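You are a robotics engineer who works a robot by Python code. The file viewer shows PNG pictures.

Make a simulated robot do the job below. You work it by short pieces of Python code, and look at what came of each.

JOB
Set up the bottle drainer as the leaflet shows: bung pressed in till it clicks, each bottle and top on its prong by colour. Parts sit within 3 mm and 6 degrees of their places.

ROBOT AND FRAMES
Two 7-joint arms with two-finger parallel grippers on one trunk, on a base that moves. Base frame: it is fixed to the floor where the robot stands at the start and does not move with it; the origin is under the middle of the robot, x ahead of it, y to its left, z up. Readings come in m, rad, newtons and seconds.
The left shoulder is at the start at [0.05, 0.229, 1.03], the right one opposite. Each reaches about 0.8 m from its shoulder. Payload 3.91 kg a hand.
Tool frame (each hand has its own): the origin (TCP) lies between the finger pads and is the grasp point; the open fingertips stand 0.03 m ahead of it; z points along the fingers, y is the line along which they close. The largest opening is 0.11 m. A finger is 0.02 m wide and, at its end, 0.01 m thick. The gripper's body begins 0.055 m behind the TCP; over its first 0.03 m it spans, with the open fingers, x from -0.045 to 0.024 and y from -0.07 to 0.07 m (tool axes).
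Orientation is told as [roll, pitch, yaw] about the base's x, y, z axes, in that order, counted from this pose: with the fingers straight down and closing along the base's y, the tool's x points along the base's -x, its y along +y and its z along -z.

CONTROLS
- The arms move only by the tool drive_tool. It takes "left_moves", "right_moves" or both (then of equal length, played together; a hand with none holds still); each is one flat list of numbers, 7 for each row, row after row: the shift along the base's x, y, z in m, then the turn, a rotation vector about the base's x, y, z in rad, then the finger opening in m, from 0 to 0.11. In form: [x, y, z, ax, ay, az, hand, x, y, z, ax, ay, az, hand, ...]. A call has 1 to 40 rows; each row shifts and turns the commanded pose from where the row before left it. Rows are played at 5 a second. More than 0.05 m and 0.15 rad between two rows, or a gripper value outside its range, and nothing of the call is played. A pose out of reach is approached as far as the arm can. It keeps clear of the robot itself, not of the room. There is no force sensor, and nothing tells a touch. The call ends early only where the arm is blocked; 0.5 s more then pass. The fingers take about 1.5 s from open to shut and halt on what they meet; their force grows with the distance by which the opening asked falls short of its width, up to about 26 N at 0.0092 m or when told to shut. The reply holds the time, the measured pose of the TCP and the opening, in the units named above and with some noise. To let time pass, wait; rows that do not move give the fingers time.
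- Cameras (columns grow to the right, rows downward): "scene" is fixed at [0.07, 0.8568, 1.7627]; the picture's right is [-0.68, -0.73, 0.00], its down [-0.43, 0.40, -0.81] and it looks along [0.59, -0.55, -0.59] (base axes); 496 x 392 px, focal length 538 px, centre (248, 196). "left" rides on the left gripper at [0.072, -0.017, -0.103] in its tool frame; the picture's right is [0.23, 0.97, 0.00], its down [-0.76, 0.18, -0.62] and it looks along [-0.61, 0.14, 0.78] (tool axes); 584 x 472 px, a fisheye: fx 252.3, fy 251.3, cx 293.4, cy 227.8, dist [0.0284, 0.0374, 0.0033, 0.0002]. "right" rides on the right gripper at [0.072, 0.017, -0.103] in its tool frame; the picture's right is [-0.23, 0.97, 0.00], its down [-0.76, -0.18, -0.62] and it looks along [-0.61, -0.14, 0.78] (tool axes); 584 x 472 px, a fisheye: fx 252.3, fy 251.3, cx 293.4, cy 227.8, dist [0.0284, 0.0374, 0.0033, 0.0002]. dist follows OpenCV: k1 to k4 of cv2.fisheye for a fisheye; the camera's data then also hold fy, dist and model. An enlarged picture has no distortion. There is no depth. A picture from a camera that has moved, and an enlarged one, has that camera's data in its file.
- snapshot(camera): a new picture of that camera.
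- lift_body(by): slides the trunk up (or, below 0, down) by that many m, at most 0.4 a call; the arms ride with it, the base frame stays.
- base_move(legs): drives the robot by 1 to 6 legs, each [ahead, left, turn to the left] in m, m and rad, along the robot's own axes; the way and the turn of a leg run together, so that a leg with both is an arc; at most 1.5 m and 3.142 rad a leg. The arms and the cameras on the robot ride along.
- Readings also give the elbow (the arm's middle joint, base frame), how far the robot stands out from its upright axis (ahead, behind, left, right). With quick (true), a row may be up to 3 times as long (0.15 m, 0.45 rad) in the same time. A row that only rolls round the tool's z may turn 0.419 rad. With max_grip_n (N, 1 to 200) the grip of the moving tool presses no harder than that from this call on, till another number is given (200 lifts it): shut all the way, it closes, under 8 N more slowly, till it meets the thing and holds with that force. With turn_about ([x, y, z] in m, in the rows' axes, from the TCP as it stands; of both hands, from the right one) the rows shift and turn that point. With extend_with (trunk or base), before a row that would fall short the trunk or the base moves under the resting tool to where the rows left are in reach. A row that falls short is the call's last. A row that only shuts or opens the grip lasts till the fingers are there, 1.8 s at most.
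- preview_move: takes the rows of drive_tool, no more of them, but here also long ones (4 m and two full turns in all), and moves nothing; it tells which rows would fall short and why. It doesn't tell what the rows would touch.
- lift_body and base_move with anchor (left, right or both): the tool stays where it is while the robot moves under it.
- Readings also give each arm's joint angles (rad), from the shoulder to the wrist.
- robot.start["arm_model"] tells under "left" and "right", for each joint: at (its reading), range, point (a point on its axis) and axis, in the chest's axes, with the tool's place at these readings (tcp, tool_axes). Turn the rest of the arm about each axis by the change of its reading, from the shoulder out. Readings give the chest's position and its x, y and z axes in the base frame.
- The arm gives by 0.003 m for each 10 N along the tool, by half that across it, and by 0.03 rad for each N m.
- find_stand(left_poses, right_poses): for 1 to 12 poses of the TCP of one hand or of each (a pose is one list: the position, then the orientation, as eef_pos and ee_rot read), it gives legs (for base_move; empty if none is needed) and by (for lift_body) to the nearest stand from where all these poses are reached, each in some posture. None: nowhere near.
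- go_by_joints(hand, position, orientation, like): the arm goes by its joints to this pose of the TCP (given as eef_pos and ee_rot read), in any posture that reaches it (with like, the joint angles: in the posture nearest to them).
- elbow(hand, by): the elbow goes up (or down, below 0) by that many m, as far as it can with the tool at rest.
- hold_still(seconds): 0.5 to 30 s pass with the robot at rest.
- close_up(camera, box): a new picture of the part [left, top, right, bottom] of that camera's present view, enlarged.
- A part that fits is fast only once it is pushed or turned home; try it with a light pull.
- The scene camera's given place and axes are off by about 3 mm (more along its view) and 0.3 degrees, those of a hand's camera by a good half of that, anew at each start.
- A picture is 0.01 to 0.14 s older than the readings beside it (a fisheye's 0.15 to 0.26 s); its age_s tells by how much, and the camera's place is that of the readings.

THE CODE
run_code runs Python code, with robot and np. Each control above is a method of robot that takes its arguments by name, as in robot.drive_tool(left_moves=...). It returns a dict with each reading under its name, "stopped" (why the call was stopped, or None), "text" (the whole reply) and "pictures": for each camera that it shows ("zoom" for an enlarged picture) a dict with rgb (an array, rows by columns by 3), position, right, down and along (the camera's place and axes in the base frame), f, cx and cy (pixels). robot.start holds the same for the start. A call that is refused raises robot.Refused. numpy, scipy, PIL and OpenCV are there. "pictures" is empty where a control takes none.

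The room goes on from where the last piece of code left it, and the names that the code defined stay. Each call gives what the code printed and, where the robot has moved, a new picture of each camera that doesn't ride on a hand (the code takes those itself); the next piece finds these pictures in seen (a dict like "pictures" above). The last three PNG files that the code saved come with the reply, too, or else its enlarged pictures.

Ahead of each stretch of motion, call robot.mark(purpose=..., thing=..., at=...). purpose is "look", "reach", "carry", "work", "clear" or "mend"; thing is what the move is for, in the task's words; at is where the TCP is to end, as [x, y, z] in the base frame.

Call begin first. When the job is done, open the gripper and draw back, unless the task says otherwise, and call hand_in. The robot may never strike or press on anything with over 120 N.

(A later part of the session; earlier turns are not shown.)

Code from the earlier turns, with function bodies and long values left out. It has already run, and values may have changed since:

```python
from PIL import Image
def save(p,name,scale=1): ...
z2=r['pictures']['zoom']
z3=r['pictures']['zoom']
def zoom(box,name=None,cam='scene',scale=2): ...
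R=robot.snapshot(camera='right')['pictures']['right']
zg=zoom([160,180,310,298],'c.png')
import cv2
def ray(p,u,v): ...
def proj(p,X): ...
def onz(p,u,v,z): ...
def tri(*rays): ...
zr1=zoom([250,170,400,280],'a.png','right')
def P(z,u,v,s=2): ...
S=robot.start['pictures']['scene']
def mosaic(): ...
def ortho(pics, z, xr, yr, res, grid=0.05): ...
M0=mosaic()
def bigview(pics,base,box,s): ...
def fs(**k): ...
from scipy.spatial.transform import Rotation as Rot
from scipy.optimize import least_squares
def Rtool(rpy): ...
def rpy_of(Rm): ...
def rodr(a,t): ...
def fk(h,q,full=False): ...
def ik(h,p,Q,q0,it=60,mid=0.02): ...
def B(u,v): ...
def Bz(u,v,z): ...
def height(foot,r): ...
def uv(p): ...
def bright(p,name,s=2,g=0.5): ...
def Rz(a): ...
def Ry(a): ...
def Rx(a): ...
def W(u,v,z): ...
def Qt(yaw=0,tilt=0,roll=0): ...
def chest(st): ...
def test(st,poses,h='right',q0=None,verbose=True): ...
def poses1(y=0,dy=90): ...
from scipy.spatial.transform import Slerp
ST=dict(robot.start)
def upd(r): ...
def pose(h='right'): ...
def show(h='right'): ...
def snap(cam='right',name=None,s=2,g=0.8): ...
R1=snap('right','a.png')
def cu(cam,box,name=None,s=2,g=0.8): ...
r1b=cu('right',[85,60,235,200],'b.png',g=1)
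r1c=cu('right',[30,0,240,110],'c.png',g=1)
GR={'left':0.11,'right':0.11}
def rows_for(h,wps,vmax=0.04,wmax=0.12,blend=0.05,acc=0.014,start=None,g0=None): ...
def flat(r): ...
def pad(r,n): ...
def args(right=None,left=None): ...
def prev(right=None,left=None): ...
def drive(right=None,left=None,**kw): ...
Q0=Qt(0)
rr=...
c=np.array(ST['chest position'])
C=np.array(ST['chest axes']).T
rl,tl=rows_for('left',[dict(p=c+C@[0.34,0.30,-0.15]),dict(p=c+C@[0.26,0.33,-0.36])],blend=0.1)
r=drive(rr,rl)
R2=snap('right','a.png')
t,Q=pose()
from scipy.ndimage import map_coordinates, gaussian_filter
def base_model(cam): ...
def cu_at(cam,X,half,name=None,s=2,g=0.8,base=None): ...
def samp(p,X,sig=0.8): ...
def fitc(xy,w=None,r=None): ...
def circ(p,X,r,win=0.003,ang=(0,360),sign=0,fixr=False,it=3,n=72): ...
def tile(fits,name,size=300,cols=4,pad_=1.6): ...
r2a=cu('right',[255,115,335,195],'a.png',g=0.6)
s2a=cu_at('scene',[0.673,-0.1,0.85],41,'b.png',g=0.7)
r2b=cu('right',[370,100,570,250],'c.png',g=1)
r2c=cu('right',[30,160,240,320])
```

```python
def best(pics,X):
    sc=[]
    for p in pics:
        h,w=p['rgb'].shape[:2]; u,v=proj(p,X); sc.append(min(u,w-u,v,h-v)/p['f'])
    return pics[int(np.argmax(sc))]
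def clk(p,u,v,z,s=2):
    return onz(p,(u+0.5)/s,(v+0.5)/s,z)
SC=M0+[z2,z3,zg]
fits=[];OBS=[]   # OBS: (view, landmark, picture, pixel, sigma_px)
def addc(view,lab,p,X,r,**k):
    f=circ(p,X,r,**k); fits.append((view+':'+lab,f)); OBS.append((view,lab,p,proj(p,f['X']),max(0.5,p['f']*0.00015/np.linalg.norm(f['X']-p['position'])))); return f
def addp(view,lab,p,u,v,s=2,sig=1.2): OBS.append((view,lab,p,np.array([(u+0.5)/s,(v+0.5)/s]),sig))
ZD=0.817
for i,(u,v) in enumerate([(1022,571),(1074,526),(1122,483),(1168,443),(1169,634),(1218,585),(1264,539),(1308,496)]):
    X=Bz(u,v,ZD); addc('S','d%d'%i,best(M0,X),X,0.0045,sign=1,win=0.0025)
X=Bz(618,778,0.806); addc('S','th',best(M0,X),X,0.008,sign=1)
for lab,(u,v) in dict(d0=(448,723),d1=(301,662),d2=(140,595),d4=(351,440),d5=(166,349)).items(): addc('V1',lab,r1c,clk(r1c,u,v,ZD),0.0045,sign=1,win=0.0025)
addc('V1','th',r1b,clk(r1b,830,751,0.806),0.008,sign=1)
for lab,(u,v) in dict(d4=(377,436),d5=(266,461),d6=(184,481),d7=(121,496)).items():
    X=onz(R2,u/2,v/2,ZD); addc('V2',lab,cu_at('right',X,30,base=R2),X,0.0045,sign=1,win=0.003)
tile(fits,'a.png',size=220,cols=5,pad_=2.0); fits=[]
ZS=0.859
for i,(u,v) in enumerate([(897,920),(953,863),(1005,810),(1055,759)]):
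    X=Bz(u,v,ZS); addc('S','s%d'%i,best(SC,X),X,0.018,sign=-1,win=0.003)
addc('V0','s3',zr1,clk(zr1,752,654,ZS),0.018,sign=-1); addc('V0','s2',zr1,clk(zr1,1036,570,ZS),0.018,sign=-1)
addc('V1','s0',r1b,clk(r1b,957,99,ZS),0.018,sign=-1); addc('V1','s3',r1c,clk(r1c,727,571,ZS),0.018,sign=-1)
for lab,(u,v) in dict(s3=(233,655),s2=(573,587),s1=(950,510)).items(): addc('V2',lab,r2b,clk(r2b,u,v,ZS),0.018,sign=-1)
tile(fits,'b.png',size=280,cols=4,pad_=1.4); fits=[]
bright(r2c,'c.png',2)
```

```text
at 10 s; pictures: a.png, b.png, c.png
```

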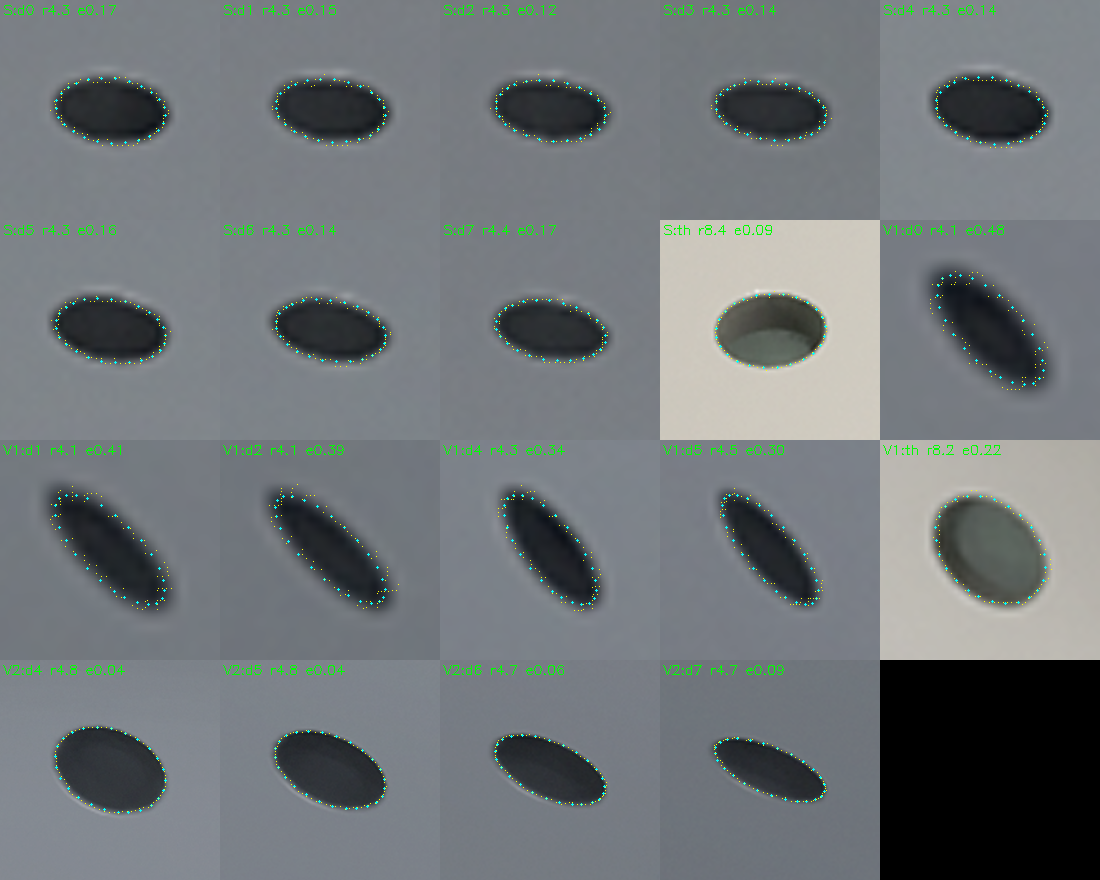

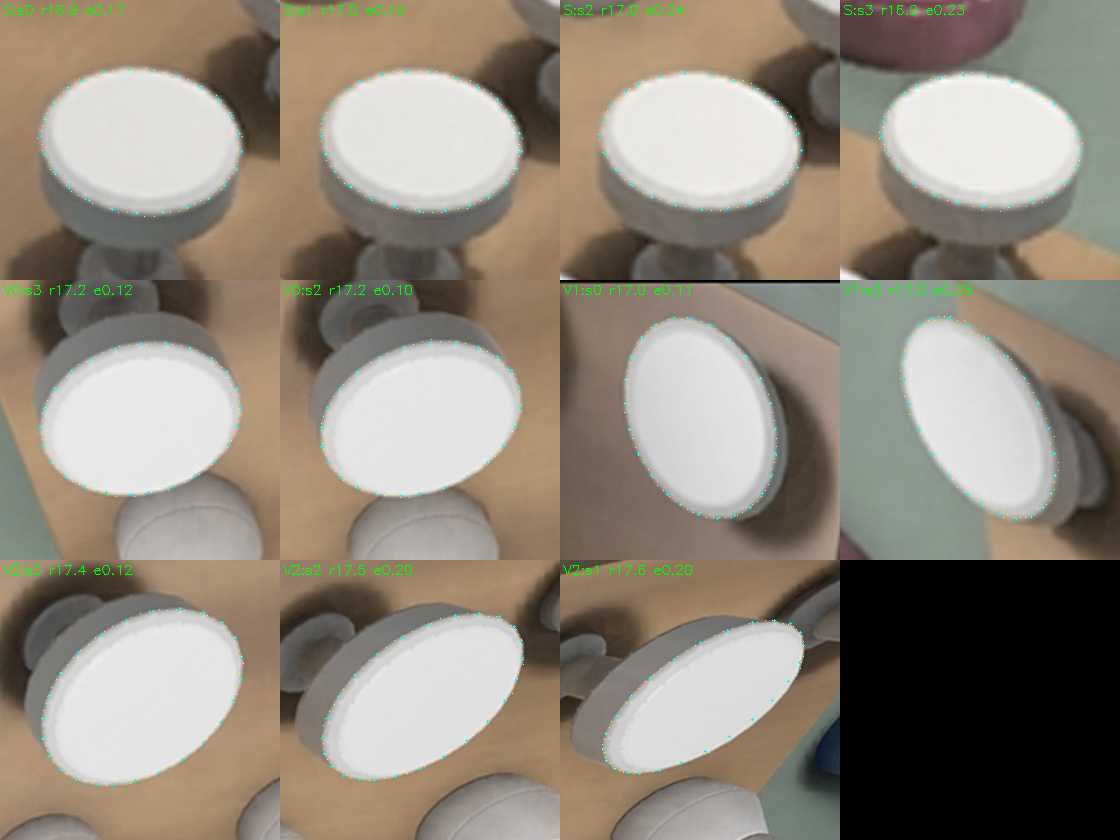

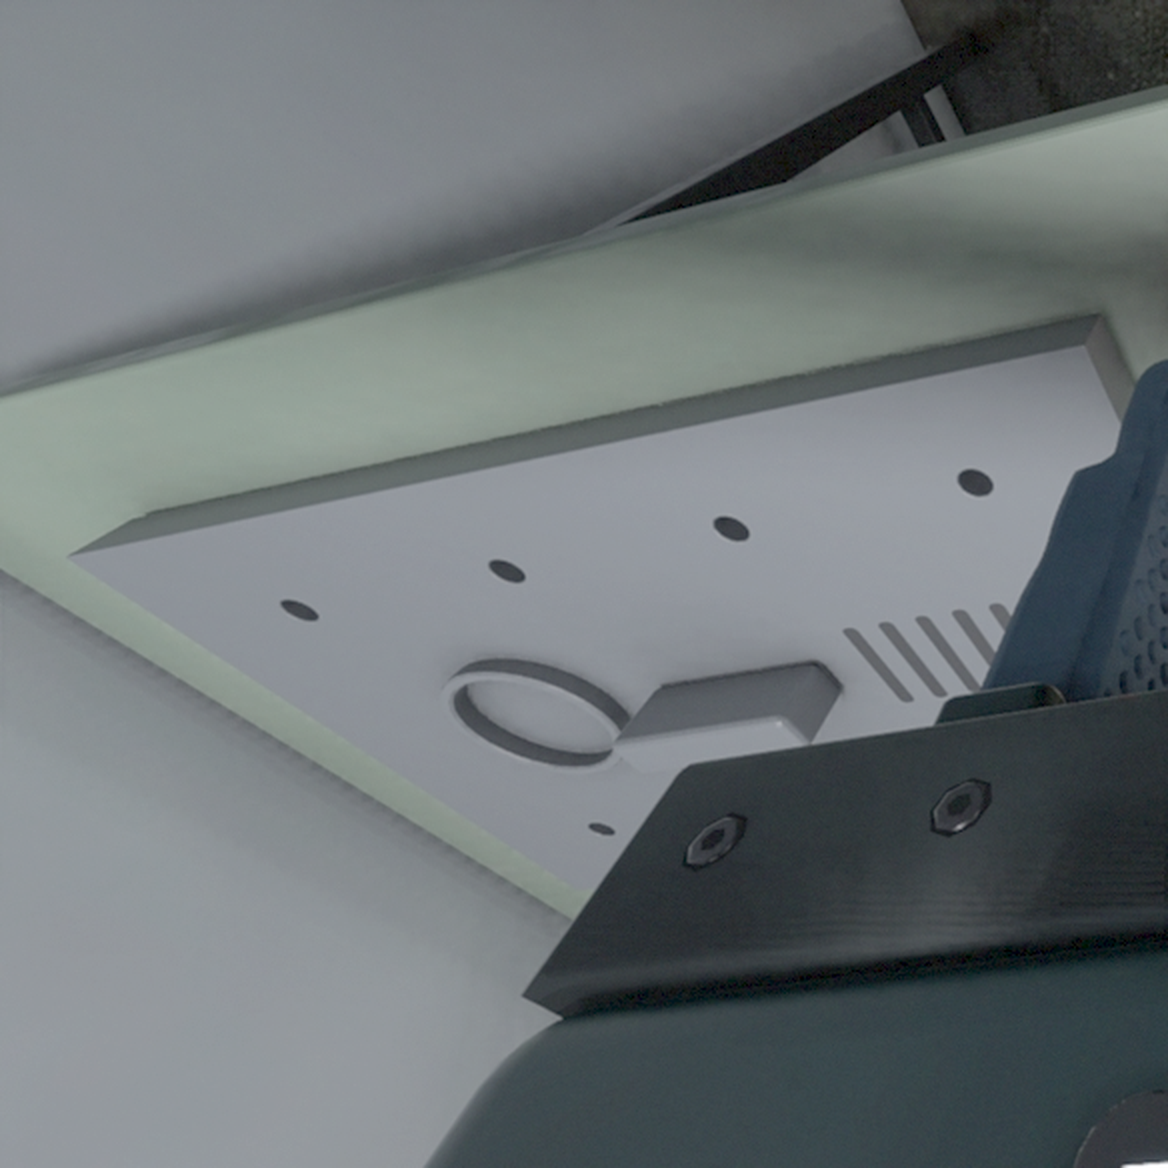

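```python
def tool2w(p,X): t,Q=p['tcp']; return t+np.asarray(X)@Q.T
def overlay(p,name,lines=(),pts=(),s=2,g=0.7):
    a=(np.clip(p['rgb']/255.,0,1)**g*255).astype(np.uint8); a=np.array(Image.fromarray(a).resize((int(a.shape[1]*s),int(a.shape[0]*s)),Image.LANCZOS))
    o=0.5 if p.get('model')=='fisheye' else 0
    for Ln in lines:
        q=(proj(p,np.asarray(Ln))+o)*s-0.5; cv2.polylines(a,[np.round(q*16).astype(np.int32)],False,(0,255,255),1,cv2.LINE_AA,4)
    for X in pts:
        q=(proj(p,X)+o)*s-0.5; cv2.drawMarker(a,(int(round(q[0])),int(round(q[1]))),(255,255,0),cv2.MARKER_CROSS,14,1)
    if name: Image.fromarray(a).save(name)
    return a
def padlines(p,w):
    return [tool2w(p,[[0.01,sg*w/2,-0.03],[0.01,sg*w/2,0.03],[-0.01,sg*w/2,0.03],[-0.01,sg*w/2,-0.03]]) for sg in (1,-1)]
r2f=cu('right',[215,145,375,265]); overlay(r2f,'a.png',padlines(r2f,0.0499),g=0.5)
s2f=cu_at('scene',[0.673,-0.1,0.88],25); s2f['tcp']=pose(); overlay(s2f,'b.png',padlines(s2f,0.0499),g=0.5)
print(s2f['f'],r2f['f'])
```

```text
5277.4 863.2
at 10 s; pictures: a.png, b.png
```

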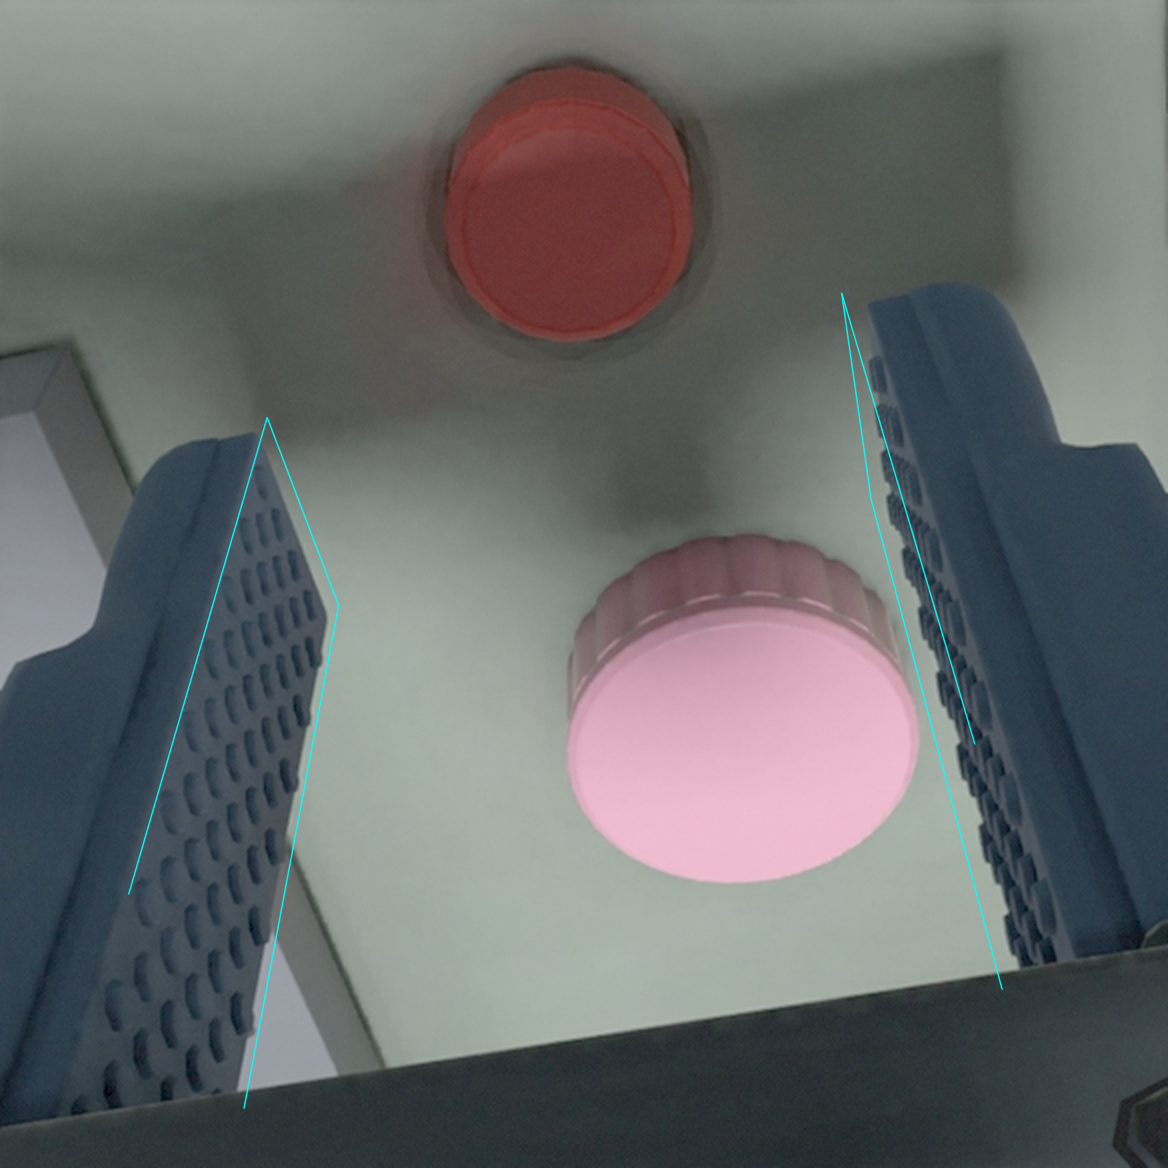

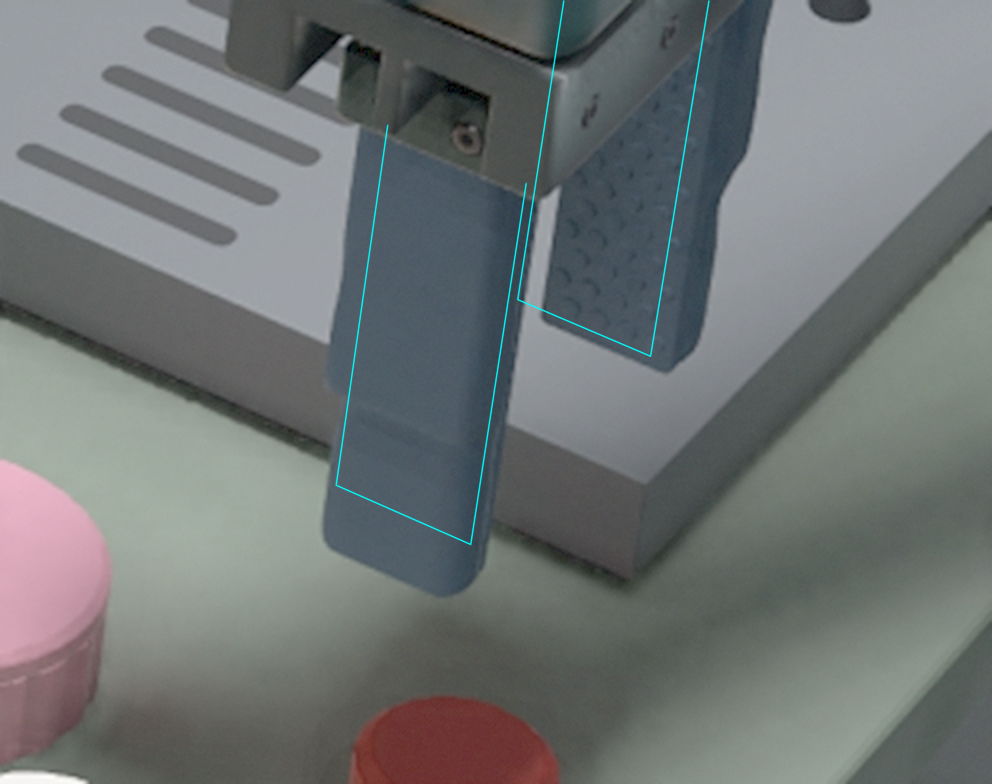

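```python
def BV(lab,u,v,sig=1.5):
    X=Bz(u,v,0.82); p=best(M0,X); OBS.append(('S',lab,p,proj(p,X)+0.7,sig))
addp('S','dcFL',s2f,645,482,sig=2); addp('V0','dcFL',zr1,77,723); addp('V1','dcFL',r1c,432,402); addp('V2','dcFL',r2c,1086,346); 
addp('S','dbFL',s2f,635,580,sig=2.5); addp('V0','dbFL',zr1,85,673); addp('V1','dbFL',r1c,469,422); addp('V2','dbFL',r2c,1101,315)
addp('S','wFR',s2a,371,689); addp('V0','wFR',zr1,589,507); addp('V1','wFR',r1c,716,507); addp('V2','wFR',r2b,53,513)
addp('S','bung',s2a,484,511); addp('V2','bung',r2a,558,593,sig=2); addp('V0','bung',zr1,316,619)
addp('V2','pcap',r2f,746,746,sig=2); addp('S','pcap',s2a,163,388); addp('V0','pcap',zr1,453,829,sig=1.5)
for lab,a,b in [('tFR',(157,290),(922,222)),('tFL',(1059,630),(470,646)),('tBL',(1001,1027),(82,438)),('tBR',(279,808),(556,67))]:
    addp('V1',lab,r1b,*a); addp('S',lab,zg,*b)
for lab,a in dict(l3=(127,12),l2=(388,128),l1=(627,233),l0=(849,331)).items(): addp('V1',lab,r1b,*a)
addp('V2','l2',r2b,785,1115,sig=2)
for lab,a in dict(l0=(756,471),l1=(852,383),l2=(944,299)).items(): addp('S',lab,zg,*a)
addp('S','l3',s2a,11,191)
# finger corners: (view of the tool, picture, camera, sx, sy, width, pixel, sigma)
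FOBS=[('V2',r2f,'h',1,-1,0.0499,(254,432),1.5),('V2',r2f,'h',-1,-1,0.0499,(327,618),1.5),('V2',r2f,'h',1,1,0.0499,(868,303),1.5),
      ('V2',s2f,'s',-1,-1,0.0499,(541,319),2),('V2',s2f,'s',1,-1,0.0499,(665,373),2),('V0',zr1,'h',1,1,0.1099,(1060,38),2),('V0',zr1,'h',-1,1,0.1099,(1058,272),2.5)]
def camR(p):
    M=np.array([p['right'],p['down'],p['along']]).T; u,_,vt=np.linalg.svd(M); return u@vt
TV={'V0':((np.array(robot.start['right_eef_pos']),Rtool(robot.start['right_ee_rot'])),R),'V1':(R1['tcp'],R1),'V2':(R2['tcp'],R2)}
def rv(v): return Rot.from_rotvec(v).as_matrix()
CAL={}
def BA(verbose=True):
    mp=np.mean([Q.T@(p['position']-t) for (t,Q),p in TV.values()],0); mR=Rot.from_matrix([Q.T@camR(p) for (t,Q),p in TV.values()]).mean().as_matrix()
    views=sorted({o[0] for o in OBS if o[0]!='S'}|{o[0] for o in FOBS}); labs=sorted({o[1] for o in OBS}); 
    labs=[l for l in labs if len({o[0] for o in OBS if o[1]==l})>=2]; ob=[o for o in OBS if o[1] in labs]
    X0=np.array([tri(*[ray(o[2],*o[3]) for o in ob if o[1]==l])[0] for l in labs]); SR=camR(S)
    def unpack(x):
        sc=(S['position']+x[0:3],rv(x[3:6])@SR); he=(mp+x[6:9],rv(x[9:12])@mR); fg=x[12:15]
        T={v:(TV[v][0][0]+x[15+6*i:18+6*i],rv(x[18+6*i:21+6*i])@TV[v][0][1]) for i,v in enumerate(views)}
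        return sc,he,fg,T,X0+x[15+6*len(views):].reshape(-1,3)
    def pr(c,p,X):
        d=c[1].T@(X-c[0]); return np.array([p['cx']+p['f']*d[0]/d[2],p['cy']+p['f']*d[1]/d[2]])
    def res(x):
        sc,he,fg,T,X=unpack(x); cams={v:(t+Q@he[0],Q@he[1]) for v,(t,Q) in T.items()}; cams['S']=sc; r=[]
        for v,l,p,px,sg in ob: r+=list((pr(cams[v],p,X[labs.index(l)])-px)/sg)
        for v,p,c,sx,sy,w,px,sg in FOBS:
            Xw=T[v][0]+T[v][1]@np.array([sx*(0.0095+fg[0]),sy*(w/2+0.001+fg[1]),0.0297+fg[2]])
            r+=list((pr(cams['S' if c=='s' else v],p,Xw)-(np.array(px)+0.5)/2)/sg)
        r+=list(x[0:3]/0.003)+list(x[3:6]/0.004)+list(x[6:9]/0.0015)+list(x[9:12]/0.0025)+list(fg/[0.0005,0.001,0.0005])
        for i,v in enumerate(views):
            r+=list(x[15+6*i:18+6*i]/0.0005)+list(x[18+6*i:21+6*i]/0.0012)
            t,Q=T[v]; p=TV[v][1]
            r+=list((t+Q@mp-p['position'])/0.001)+list(Rot.from_matrix(Q@mR@camR(p).T).as_rotvec()/0.0015)
        for grp in (['d%d'%i for i in range(8)]+['dcFL'],['s%d'%i for i in range(4)],['l%d'%i for i in range(4)],['tFR','tFL','tBL','tBR'],['h%d'%i for i in range(8)]):
            zz=np.array([X[labs.index(l),2] for l in grp if l in labs])
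            if len(zz)>1: r+=list((zz-zz.mean())/0.0002)
        return np.array(r)
    s=least_squares(res,np.zeros(15+6*len(views)+3*len(labs)),x_scale=1e-3,loss='soft_l1',f_scale=2)
    sc,he,fg,T,X=unpack(s.x); CAL.update(sc=sc,he=he,T=T,X=dict(zip(labs,X)),mp=mp,mR=mR)
    sd=np.sqrt(np.diag(np.linalg.inv(s.jac.T@s.jac)))
    print('scene d',s.x[:6]*1e3,'sd',sd[:6]*1e3); print('hand d',s.x[6:12]*1e3,'sd',sd[6:12]*1e3,'he',he[0]); print('finger',fg*1e3,'rms',np.sqrt(np.mean(s.fun**2)))
    rr_=s.fun[:2*len(ob)].reshape(-1,2)
    print('big',[(o[0],o[1],np.round(e,1)) for o,e in zip(ob,rr_) if np.abs(e).max()>2.5],'fing',np.round(s.fun[2*len(ob):2*len(ob)+2*len(FOBS)],1))
    if verbose:
        for i,v in enumerate(views): print(v,s.x[15+6*i:21+6*i]*1e3)
        for l,x in zip(labs,X): print(l,x,uv(x))
BA()
```

```text
scene d [-0.5699  4.6673  1.7804 -1.8809 -2.7193 -0.5091] sd [1.8212 1.6553 2.0904 1.2015 1.9124 1.4004]
hand d [-0.3314 -0.8244  2.8103 -0.6223 -1.3333 -1.9136] sd [0.3945 0.2552 0.7791 1.2298 1.2983 1.33  ] he [ 0.0721  0.0157 -0.1018]
finger [ 0.1888  0.1459 -0.1835] rms 0.42576191934901875
big [] fing [ 0.4  0.7 -0.2  0.3  0.6  0.2 -0.6 -0.   0.5  0.1 -0.5 -0.8 -0.7 -1. ]
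V0 [-0.0009 -0.174   0.1369 -0.294   0.2804  0.3347]
V1 [-0.0591 -0.0444 -0.3732 -0.0361  0.4025  0.1003]
V2 [ 0.0281  0.1302  0.1869  0.4754 -0.7778 -0.4126]
bung [ 0.6737 -0.1     0.8199] [ 0.0373 -0.5063]
d0 [ 0.8499 -0.187   0.821 ] [ 0.1981 -0.6192]
d1 [ 0.8607 -0.2602  0.821 ] [ 0.1976 -0.6932]
d2 [ 0.8716 -0.3335  0.821 ] [ 0.1972 -0.7673]
d4 [ 0.7292 -0.205   0.821 ] [ 0.0761 -0.6185]
d5 [ 0.7401 -0.2782  0.821 ] [ 0.0756 -0.6925]
d6 [ 0.751  -0.3514  0.821 ] [ 0.0753 -0.7665]
d7 [ 0.762  -0.4245  0.821 ] [ 0.0749 -0.8404]
dbFL [ 0.6918 -0.1655  0.8022] [ 0.0452 -0.5737]
dcFL [ 0.6914 -0.1649  0.821 ] [ 0.0448 -0.5731]
l0 [0.7033 0.1834 0.9333] [ 0.1099 -0.2308]
l1 [0.7129 0.1241 0.9333] [ 0.1103 -0.2908]
l2 [0.7226 0.0649 0.9332] [ 0.1109 -0.3508]
l3 [0.7322 0.0055 0.9333] [ 0.1112 -0.411 ]
pcap [ 0.75   -0.0808  0.82  ] [ 0.1156 -0.499 ]
s0 [0.6446 0.1738 0.8594] [ 0.0504 -0.2312]
s1 [0.6538 0.1147 0.8594] [ 0.0505 -0.291 ]
s2 [0.6633 0.0554 0.8595] [ 0.0508 -0.3512]
s3 [ 0.6728 -0.0039  0.8594] [ 0.0511 -0.4112]
tBL [0.9696 0.2858 0.8393] [ 0.3887 -0.1703]
tBR [ 1.0271 -0.0219  0.8392] [ 0.3985 -0.4831]
tFL [0.7803 0.2504 0.8392] [ 0.1963 -0.1763]
tFR [ 0.8378 -0.0578  0.8392] [ 0.2059 -0.4896]
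th [0.893  0.1736 0.809 ] [ 0.2958 -0.2695]
wFR [ 0.6525 -0.0319  0.8236] [ 0.0268 -0.4358]
at 10 s; pictures: none, as the robot has not moved
```

```python
def cal(p):
    if p.get('_cal'): return p
    q=dict(p); q['_cal']=True; q['_raw']=p; q.pop('_f',None)
    if p.get('cam','scene')=='scene' and np.linalg.norm(np.array(p['position'])-S['position'])<1e-6:
        c,M=CAL['sc']
    else:
        t,Q=p['tcp']; Q2=camR(p)@CAL['mR'].T
        Qf=rv(0.35*Rot.from_matrix(Q2@Q.T).as_rotvec())@Q; t2=p['position']-Qf@CAL['mp']; tf=0.8*t+0.2*t2
        c,M=tf+Qf@CAL['he'][0],Qf@CAL['he'][1]; q['tcp']=(tf,Qf)
    q.update(position=c,right=M[:,0],down=M[:,1],along=M[:,2]); return q
def look(cam,X,half,name=None,s=2,g=0.8,base=None):
    p=cal(cu_at(cam,X,half,name,s,g,base=base))
    if cam=='scene': p['tcp']=pose()
    return p
def go(wps,h='right',check=True,kw={},**k):
    rows,tr=rows_for(h,wps,**k)
    if check:
        t=robot.preview_move(**{h+'_moves':flat(rows)})['text']
        if 'every row is in reach' not in t: print('PREVIEW:',t); raise RuntimeError('not in reach')
    r=drive(**{h:rows},**kw); return r
def grip(w,h='right',**kw):
    return drive(**{h:np.array([[0,0,0,0,0,0,w]])},**kw)
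def w2tool(p,X): t,Q=p['tcp']; return Q.T@(np.asarray(X)-t)
BUNG=CAL['X']['bung'].copy()
go([dict(p=[BUNG[0],BUNG[1],0.8415],Q=Qt(0),g=0.042,v=0.02)]); show()
grip(0.0); show()
h1=look('right',BUNG,45,'a.png',g=0.6); s1=look('scene',BUNG,30,'b.png',g=0.6)
```

```text
right t 12.0 p [ 0.6734 -0.1005  0.8419] uv [ 0.0369 -0.5067] rpy [-0.002  0.001  0.154] w 0.0418 q [ 1.28  1.75 -2.32  2.26 -2.35  0.81 -1.71] elb [-0.006 -0.708  1.251] chest [0.2843, 0.0745, 1.2515]
right t 13.1 p [ 0.6734 -0.1007  0.842 ] uv [ 0.0369 -0.5069] rpy [-0.001  0.001  0.152] w 0.0001 q [ 1.28  1.75 -2.32  2.26 -2.35  0.81 -1.71] elb [-0.006 -0.708  1.251] chest [0.2842, 0.0745, 1.2515]
at 13 s; pictures: scene, a.png, b.png
```

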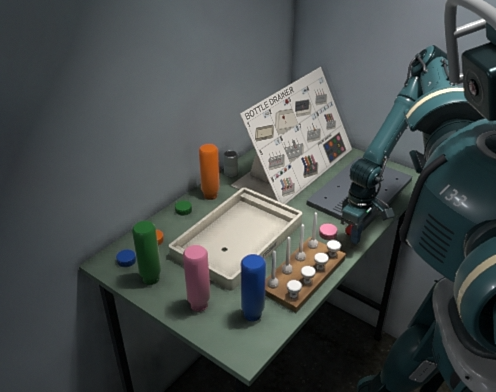

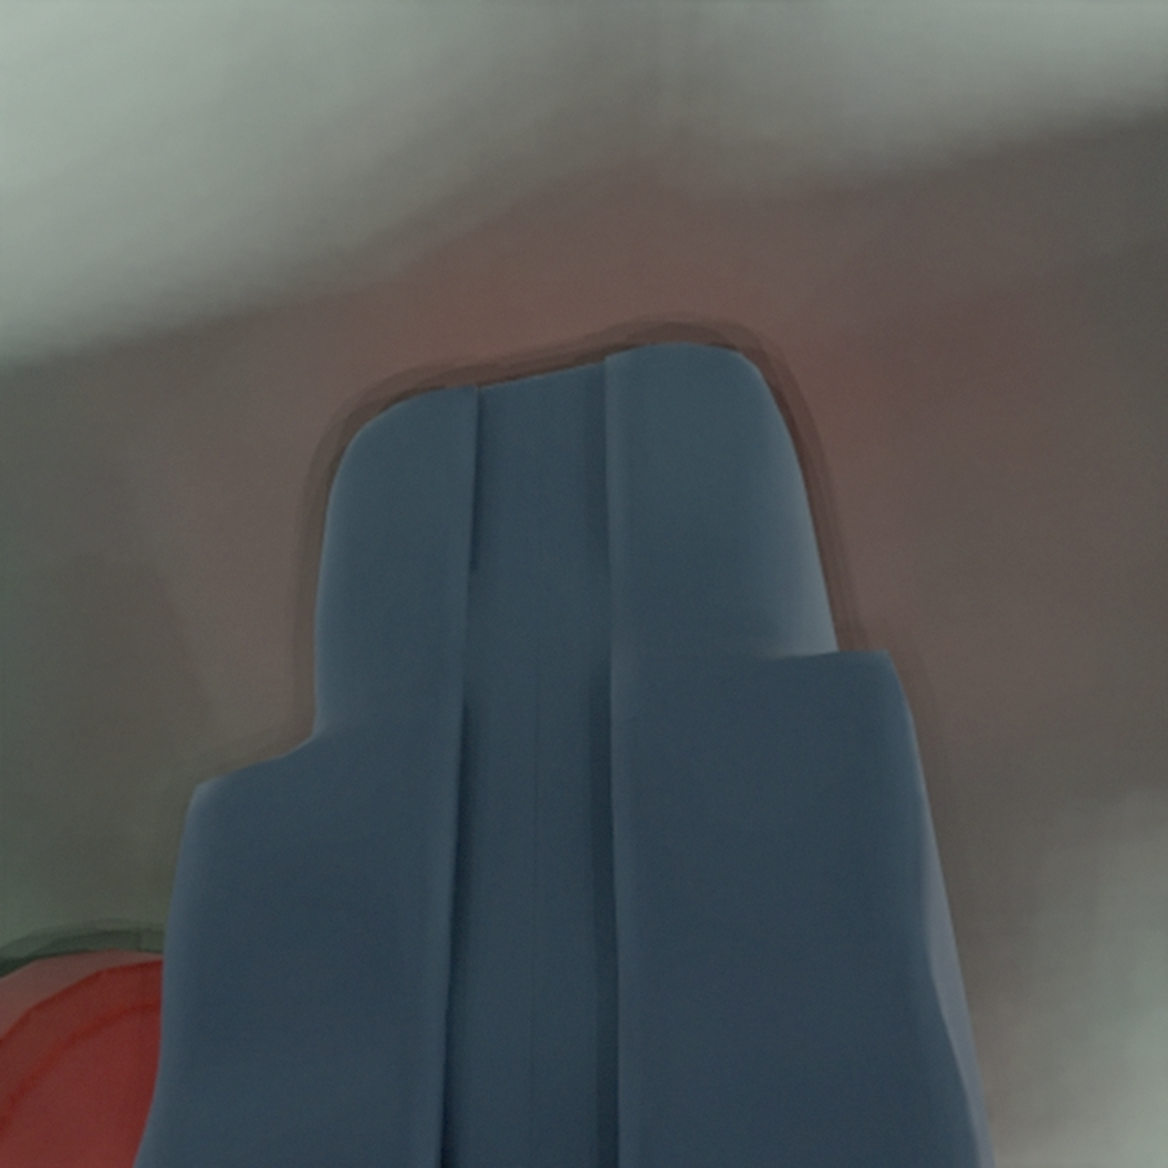

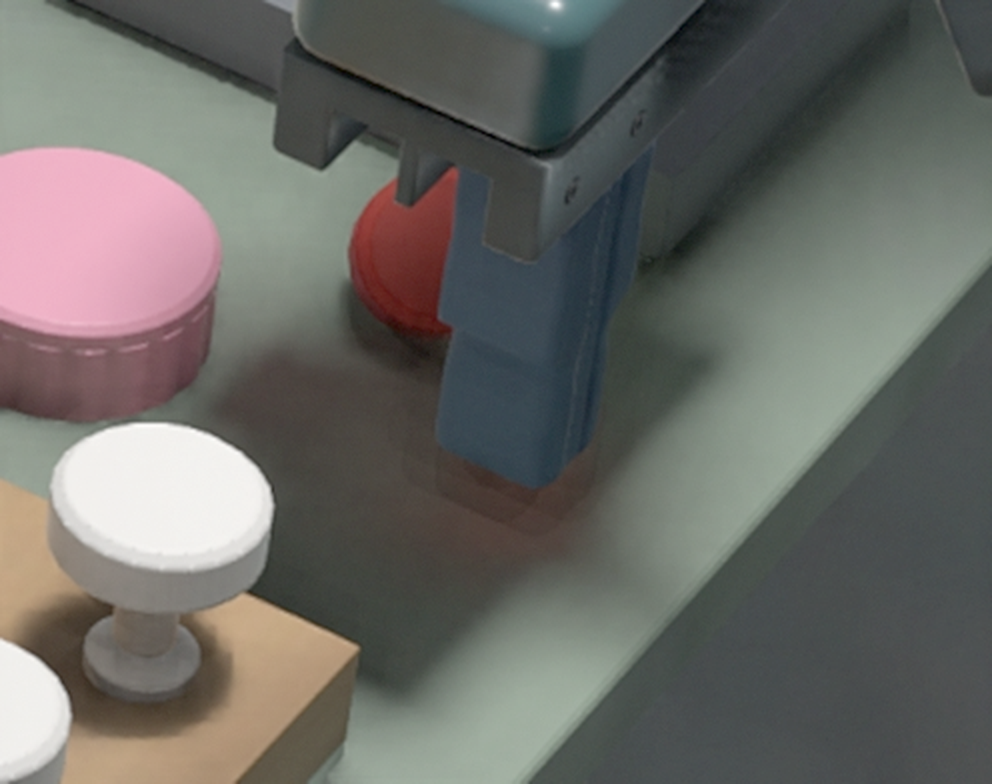

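```python
R3=snap('right','a.png',g=0.6)
h1=look('right',[0.71,-0.125,0.815],50,'b.png',g=0.6,base=R3); s1=look('scene',[0.71,-0.125,0.815],22,'c.png',g=0.6)
```

```text
at 13 s; pictures: a.png, b.png, c.png
```

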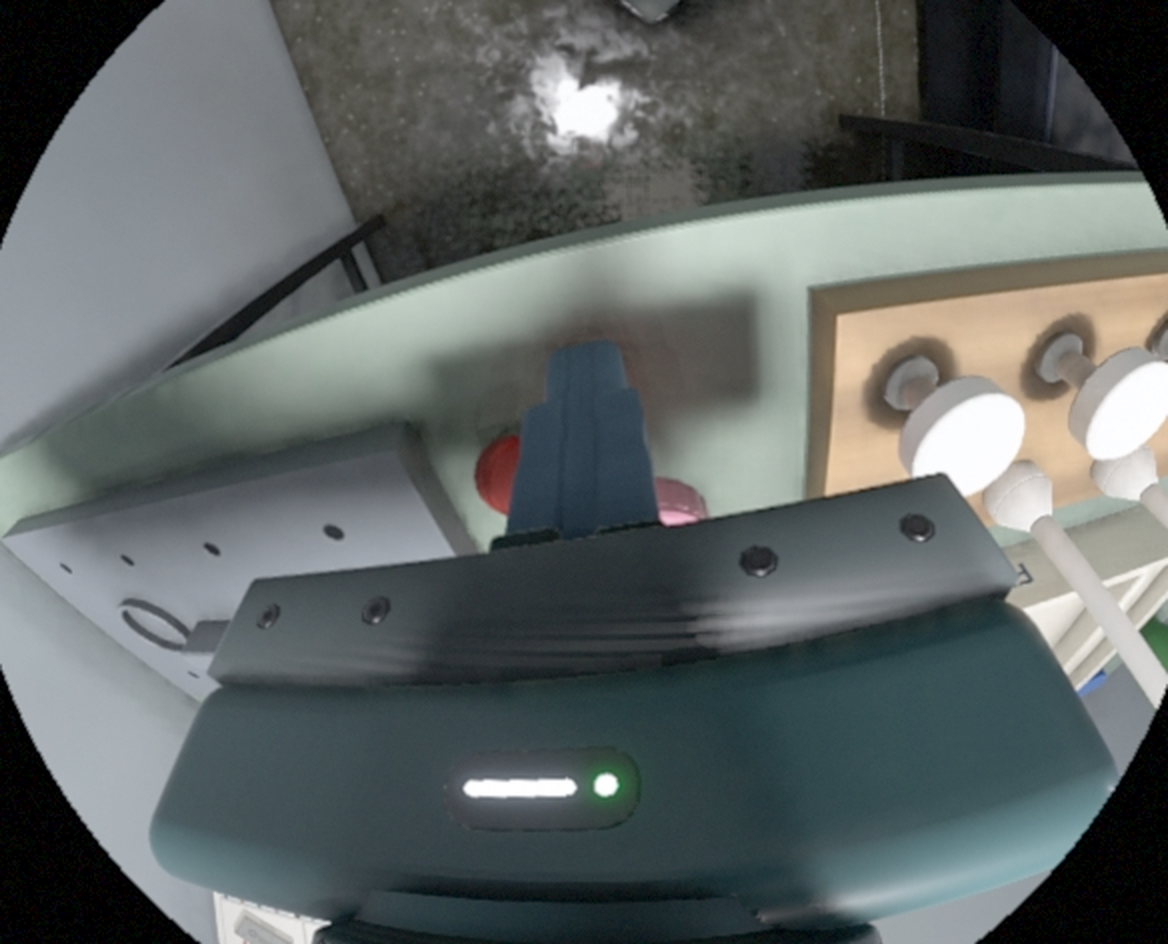

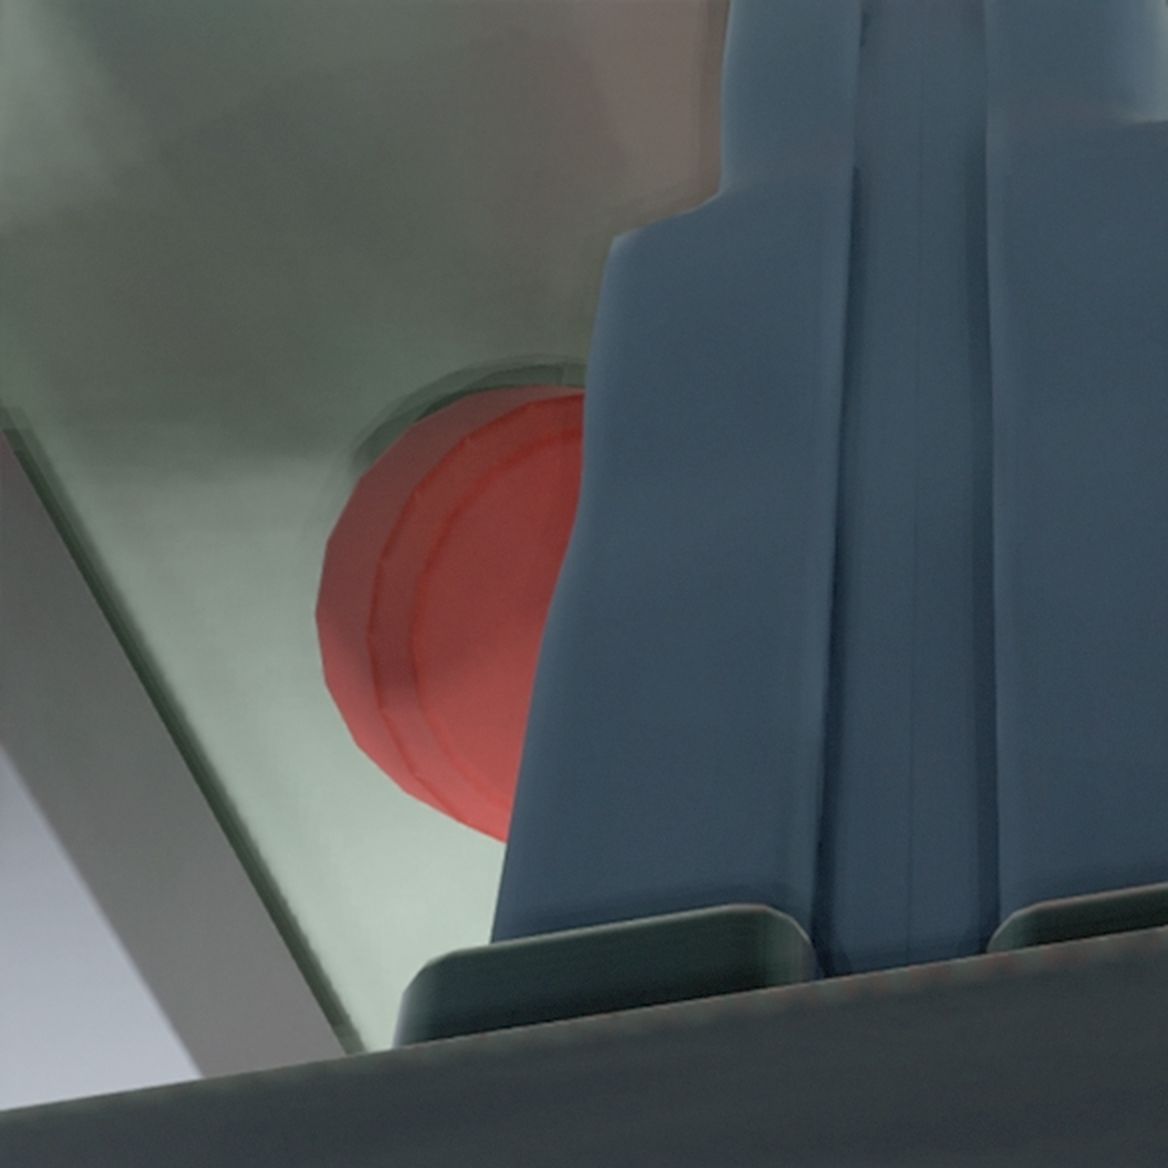

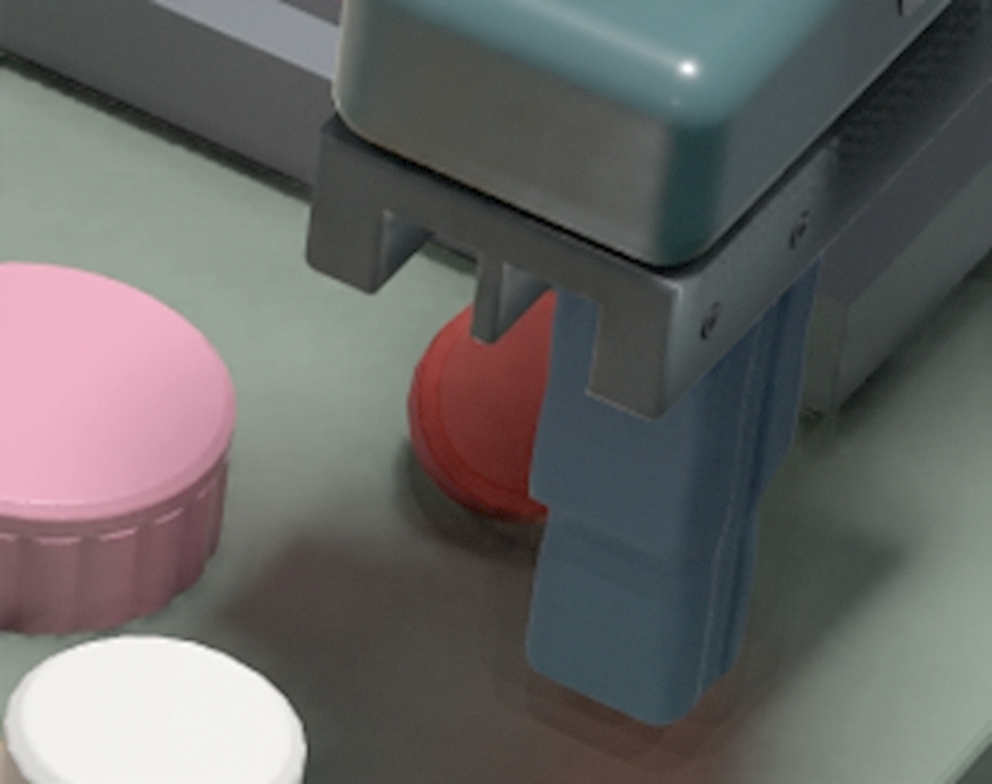

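```python
def nrm(az,tl): return np.array([np.sin(tl)*np.cos(az),np.sin(tl)*np.sin(az),np.cos(tl)])
def circle3(c,n,r,N=200):
    a=np.cross(n,[0.3,0.5,0.01]); a/=np.linalg.norm(a); b=np.cross(n,a); t=np.linspace(0,2*np.pi,N)
    return c+r*(np.cos(t)[:,None]*a+np.sin(t)[:,None]*b)
def cdist(p,pts,c,n,r,s=2):
    out=[]
    for u,v in pts:
        o,d=ray(p,(u+.5)/s,(v+.5)/s); X=o+d*((c-o)@n)/(d@n); out.append(np.linalg.norm(X-c)-r)
    return out
def f_(x):
    c=x[:3]; n=nrm(x[3],x[4])
    return np.array(cdist(h1,[(575,430),(520,448),(470,490),(432,560),(415,630),(420,700),(455,770),(505,808)],c,n,x[5])
      +cdist(h1,[(580,403),(530,403),(467,438),(417,490),(383,560),(370,637),(380,712),(410,778)],c-0.002*n,n,0.013)
      +cdist(h1,[(470,393),(413,424),(363,476),(327,545),(316,615),(327,683)],c-x[6]*n,n,0.013)
      +cdist(s1,[(441,400),(445,435),(470,475),(520,494),(455,350)],c,n,x[5])+[(x[5]-0.011)*0.3,(x[6]-0.012)*0.2])*1e3
s=least_squares(f_,[0.71,-0.12,0.818,1.8,0.6,0.011,0.012],x_scale=[1e-3]*3+[.1,.1,1e-3,1e-3]); print(s.x,np.degrees(s.x[3:5]),np.abs(s.fun).max(),uv(s.x))
c=s.x[:3];n=nrm(*s.x[3:5])
overlay(h1,'a.png',[circle3(c,n,s.x[5]),circle3(c-0.002*n,n,0.013),circle3(c-s.x[6]*n,n,0.013)],g=0.6,s=1.5)
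overlay(s1,'b.png',[circle3(c,n,s.x[5]),circle3(c-0.002*n,n,0.013),circle3(c-s.x[6]*n,n,0.013)],g=0.6,s=1.5)
print('lowest rim point',circle3(c-s.x[6]*n,n,0.013)[:,2].min())
# bung as it stood, for its true size
a=cal(r2a); b=cal(s2a); nz=np.array([0,0,1.])
Ls=[circle3(BUNG,nz,0.011),circle3(BUNG-[0,0,0.002],nz,0.013),circle3(BUNG-[0,0,0.012],nz,0.013)]
Image.fromarray(np.hstack([overlay(a,None,Ls,s=1,g=0.6)[100:450,100:450],overlay(b,None,Ls,s=4,g=0.6)[900:1250,790:1140]])).resize((1400,700)).save('c.png')
```

```text
[ 0.7095 -0.1273  0.8161  1.8988  0.8877  0.0116  0.0078] [108.7927  50.8612] 0.8410803625152927 [ 0.0685 -0.5387]
lowest rim point 0.8011043949964072
at 13 s; pictures: a.png, b.png, c.png
```

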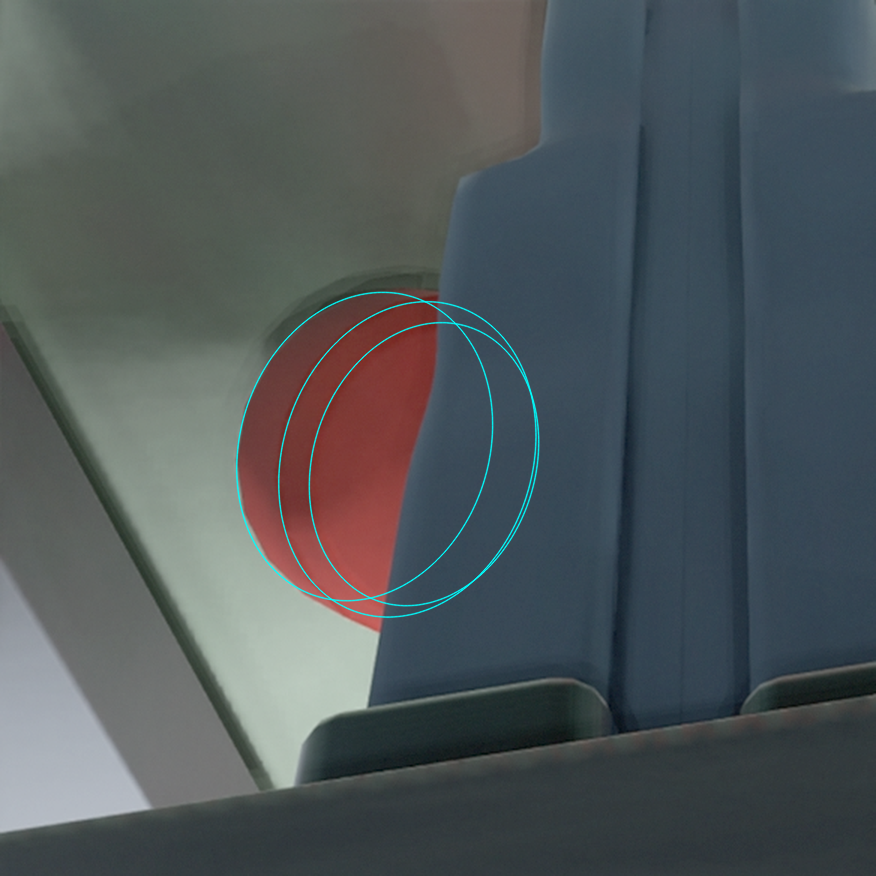

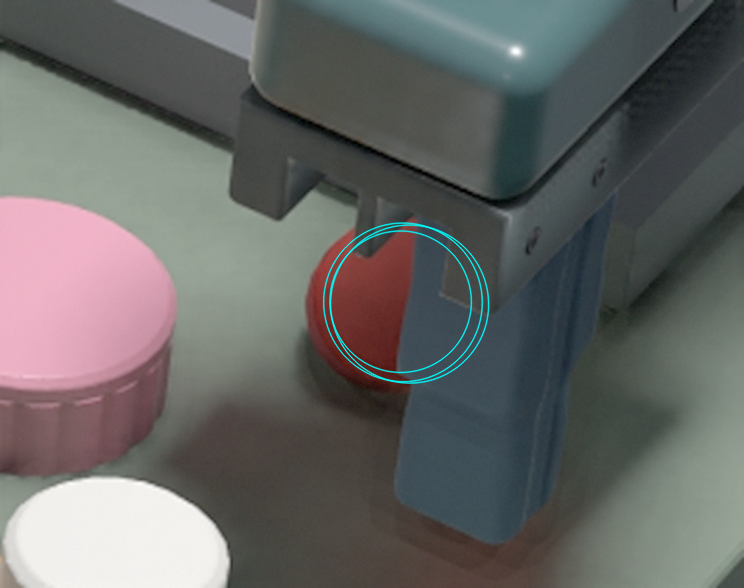

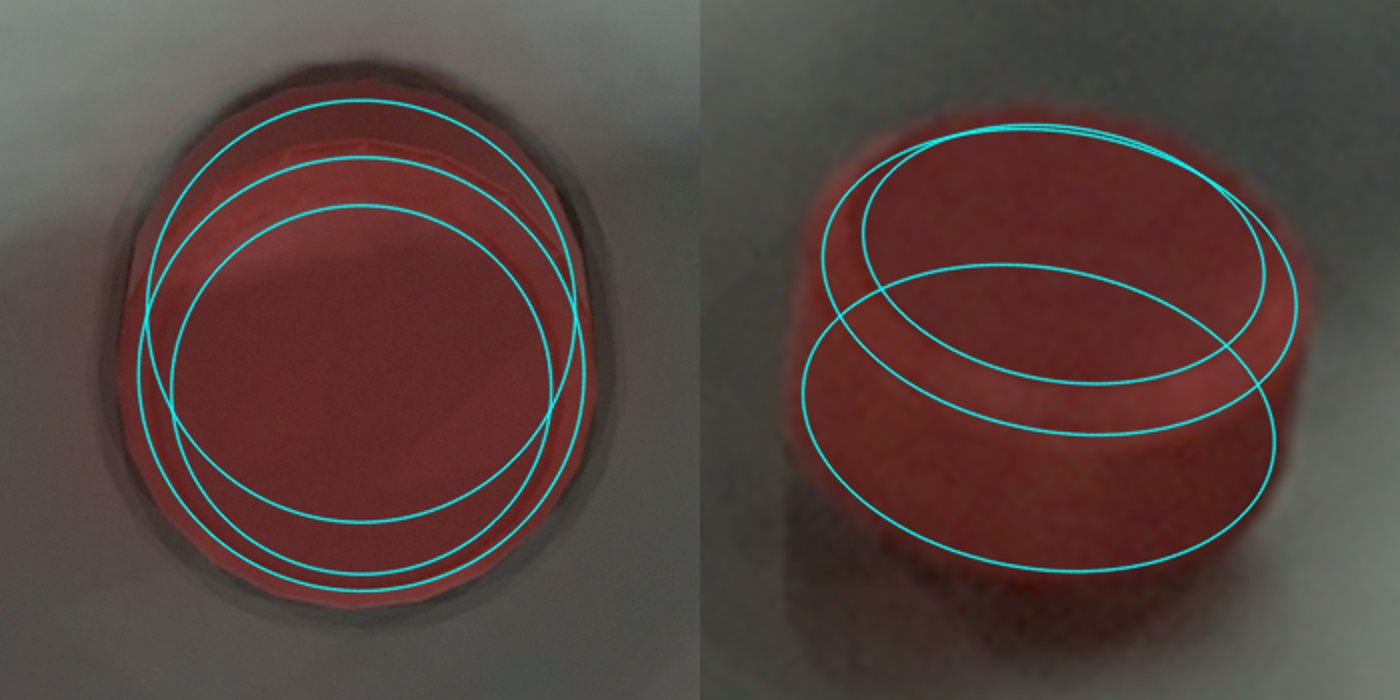

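```python
def f_(x):
    c=x[:3]; n=nrm(x[3],x[4])
    return np.array(cdist(h1,[(575,430),(520,448),(470,490),(432,560),(415,630),(420,700),(455,770),(505,808)],c,n,0.012)
      +cdist(h1,[(580,403),(530,403),(467,438),(417,490),(383,560),(370,637),(380,712),(410,778)],c-0.002*n,n,0.014)
      +cdist(h1,[(470,393),(413,424),(363,476),(327,545),(316,615),(327,683)],c-0.012*n,n,0.014)
      +cdist(s1,[(441,400),(445,435),(470,475),(520,494),(455,350)],c,n,0.012)+cdist(s1,[(421,405),(432,455),(470,497),(525,512)],c-0.002*n,n,0.014))*1e3
s=least_squares(f_,[0.71,-0.12,0.818,1.8,0.6],x_scale=[1e-3]*3+[.1,.1]); print(s.x,np.degrees(s.x[3:5]),np.abs(s.fun).max(),uv(s.x))
def bungL(c,n): return [circle3(c,n,0.012),circle3(c-0.002*n,n,0.014),circle3(c-0.012*n,n,0.014),circle3(c-0.018*n,n,0.0075)]
c=s.x[:3];n=nrm(*s.x[3:5])
overlay(h1,'a.png',bungL(c,n),g=0.6,s=1.5); overlay(s1,'b.png',bungL(c,n),g=0.6,s=1.5)
print([l[:,2].min() for l in bungL(c,n)])
```

```text
[ 0.7073 -0.1243  0.8198  2.263   0.763 ] [129.6604  43.7179] 0.7257442142918676 [ 0.0668 -0.5354]
[np.float64(0.8114876816995213), np.float64(0.8086601291717002), np.float64(0.8014326119159761), np.float64(0.8015877610617398)]
at 13 s; pictures: a.png, b.png
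```

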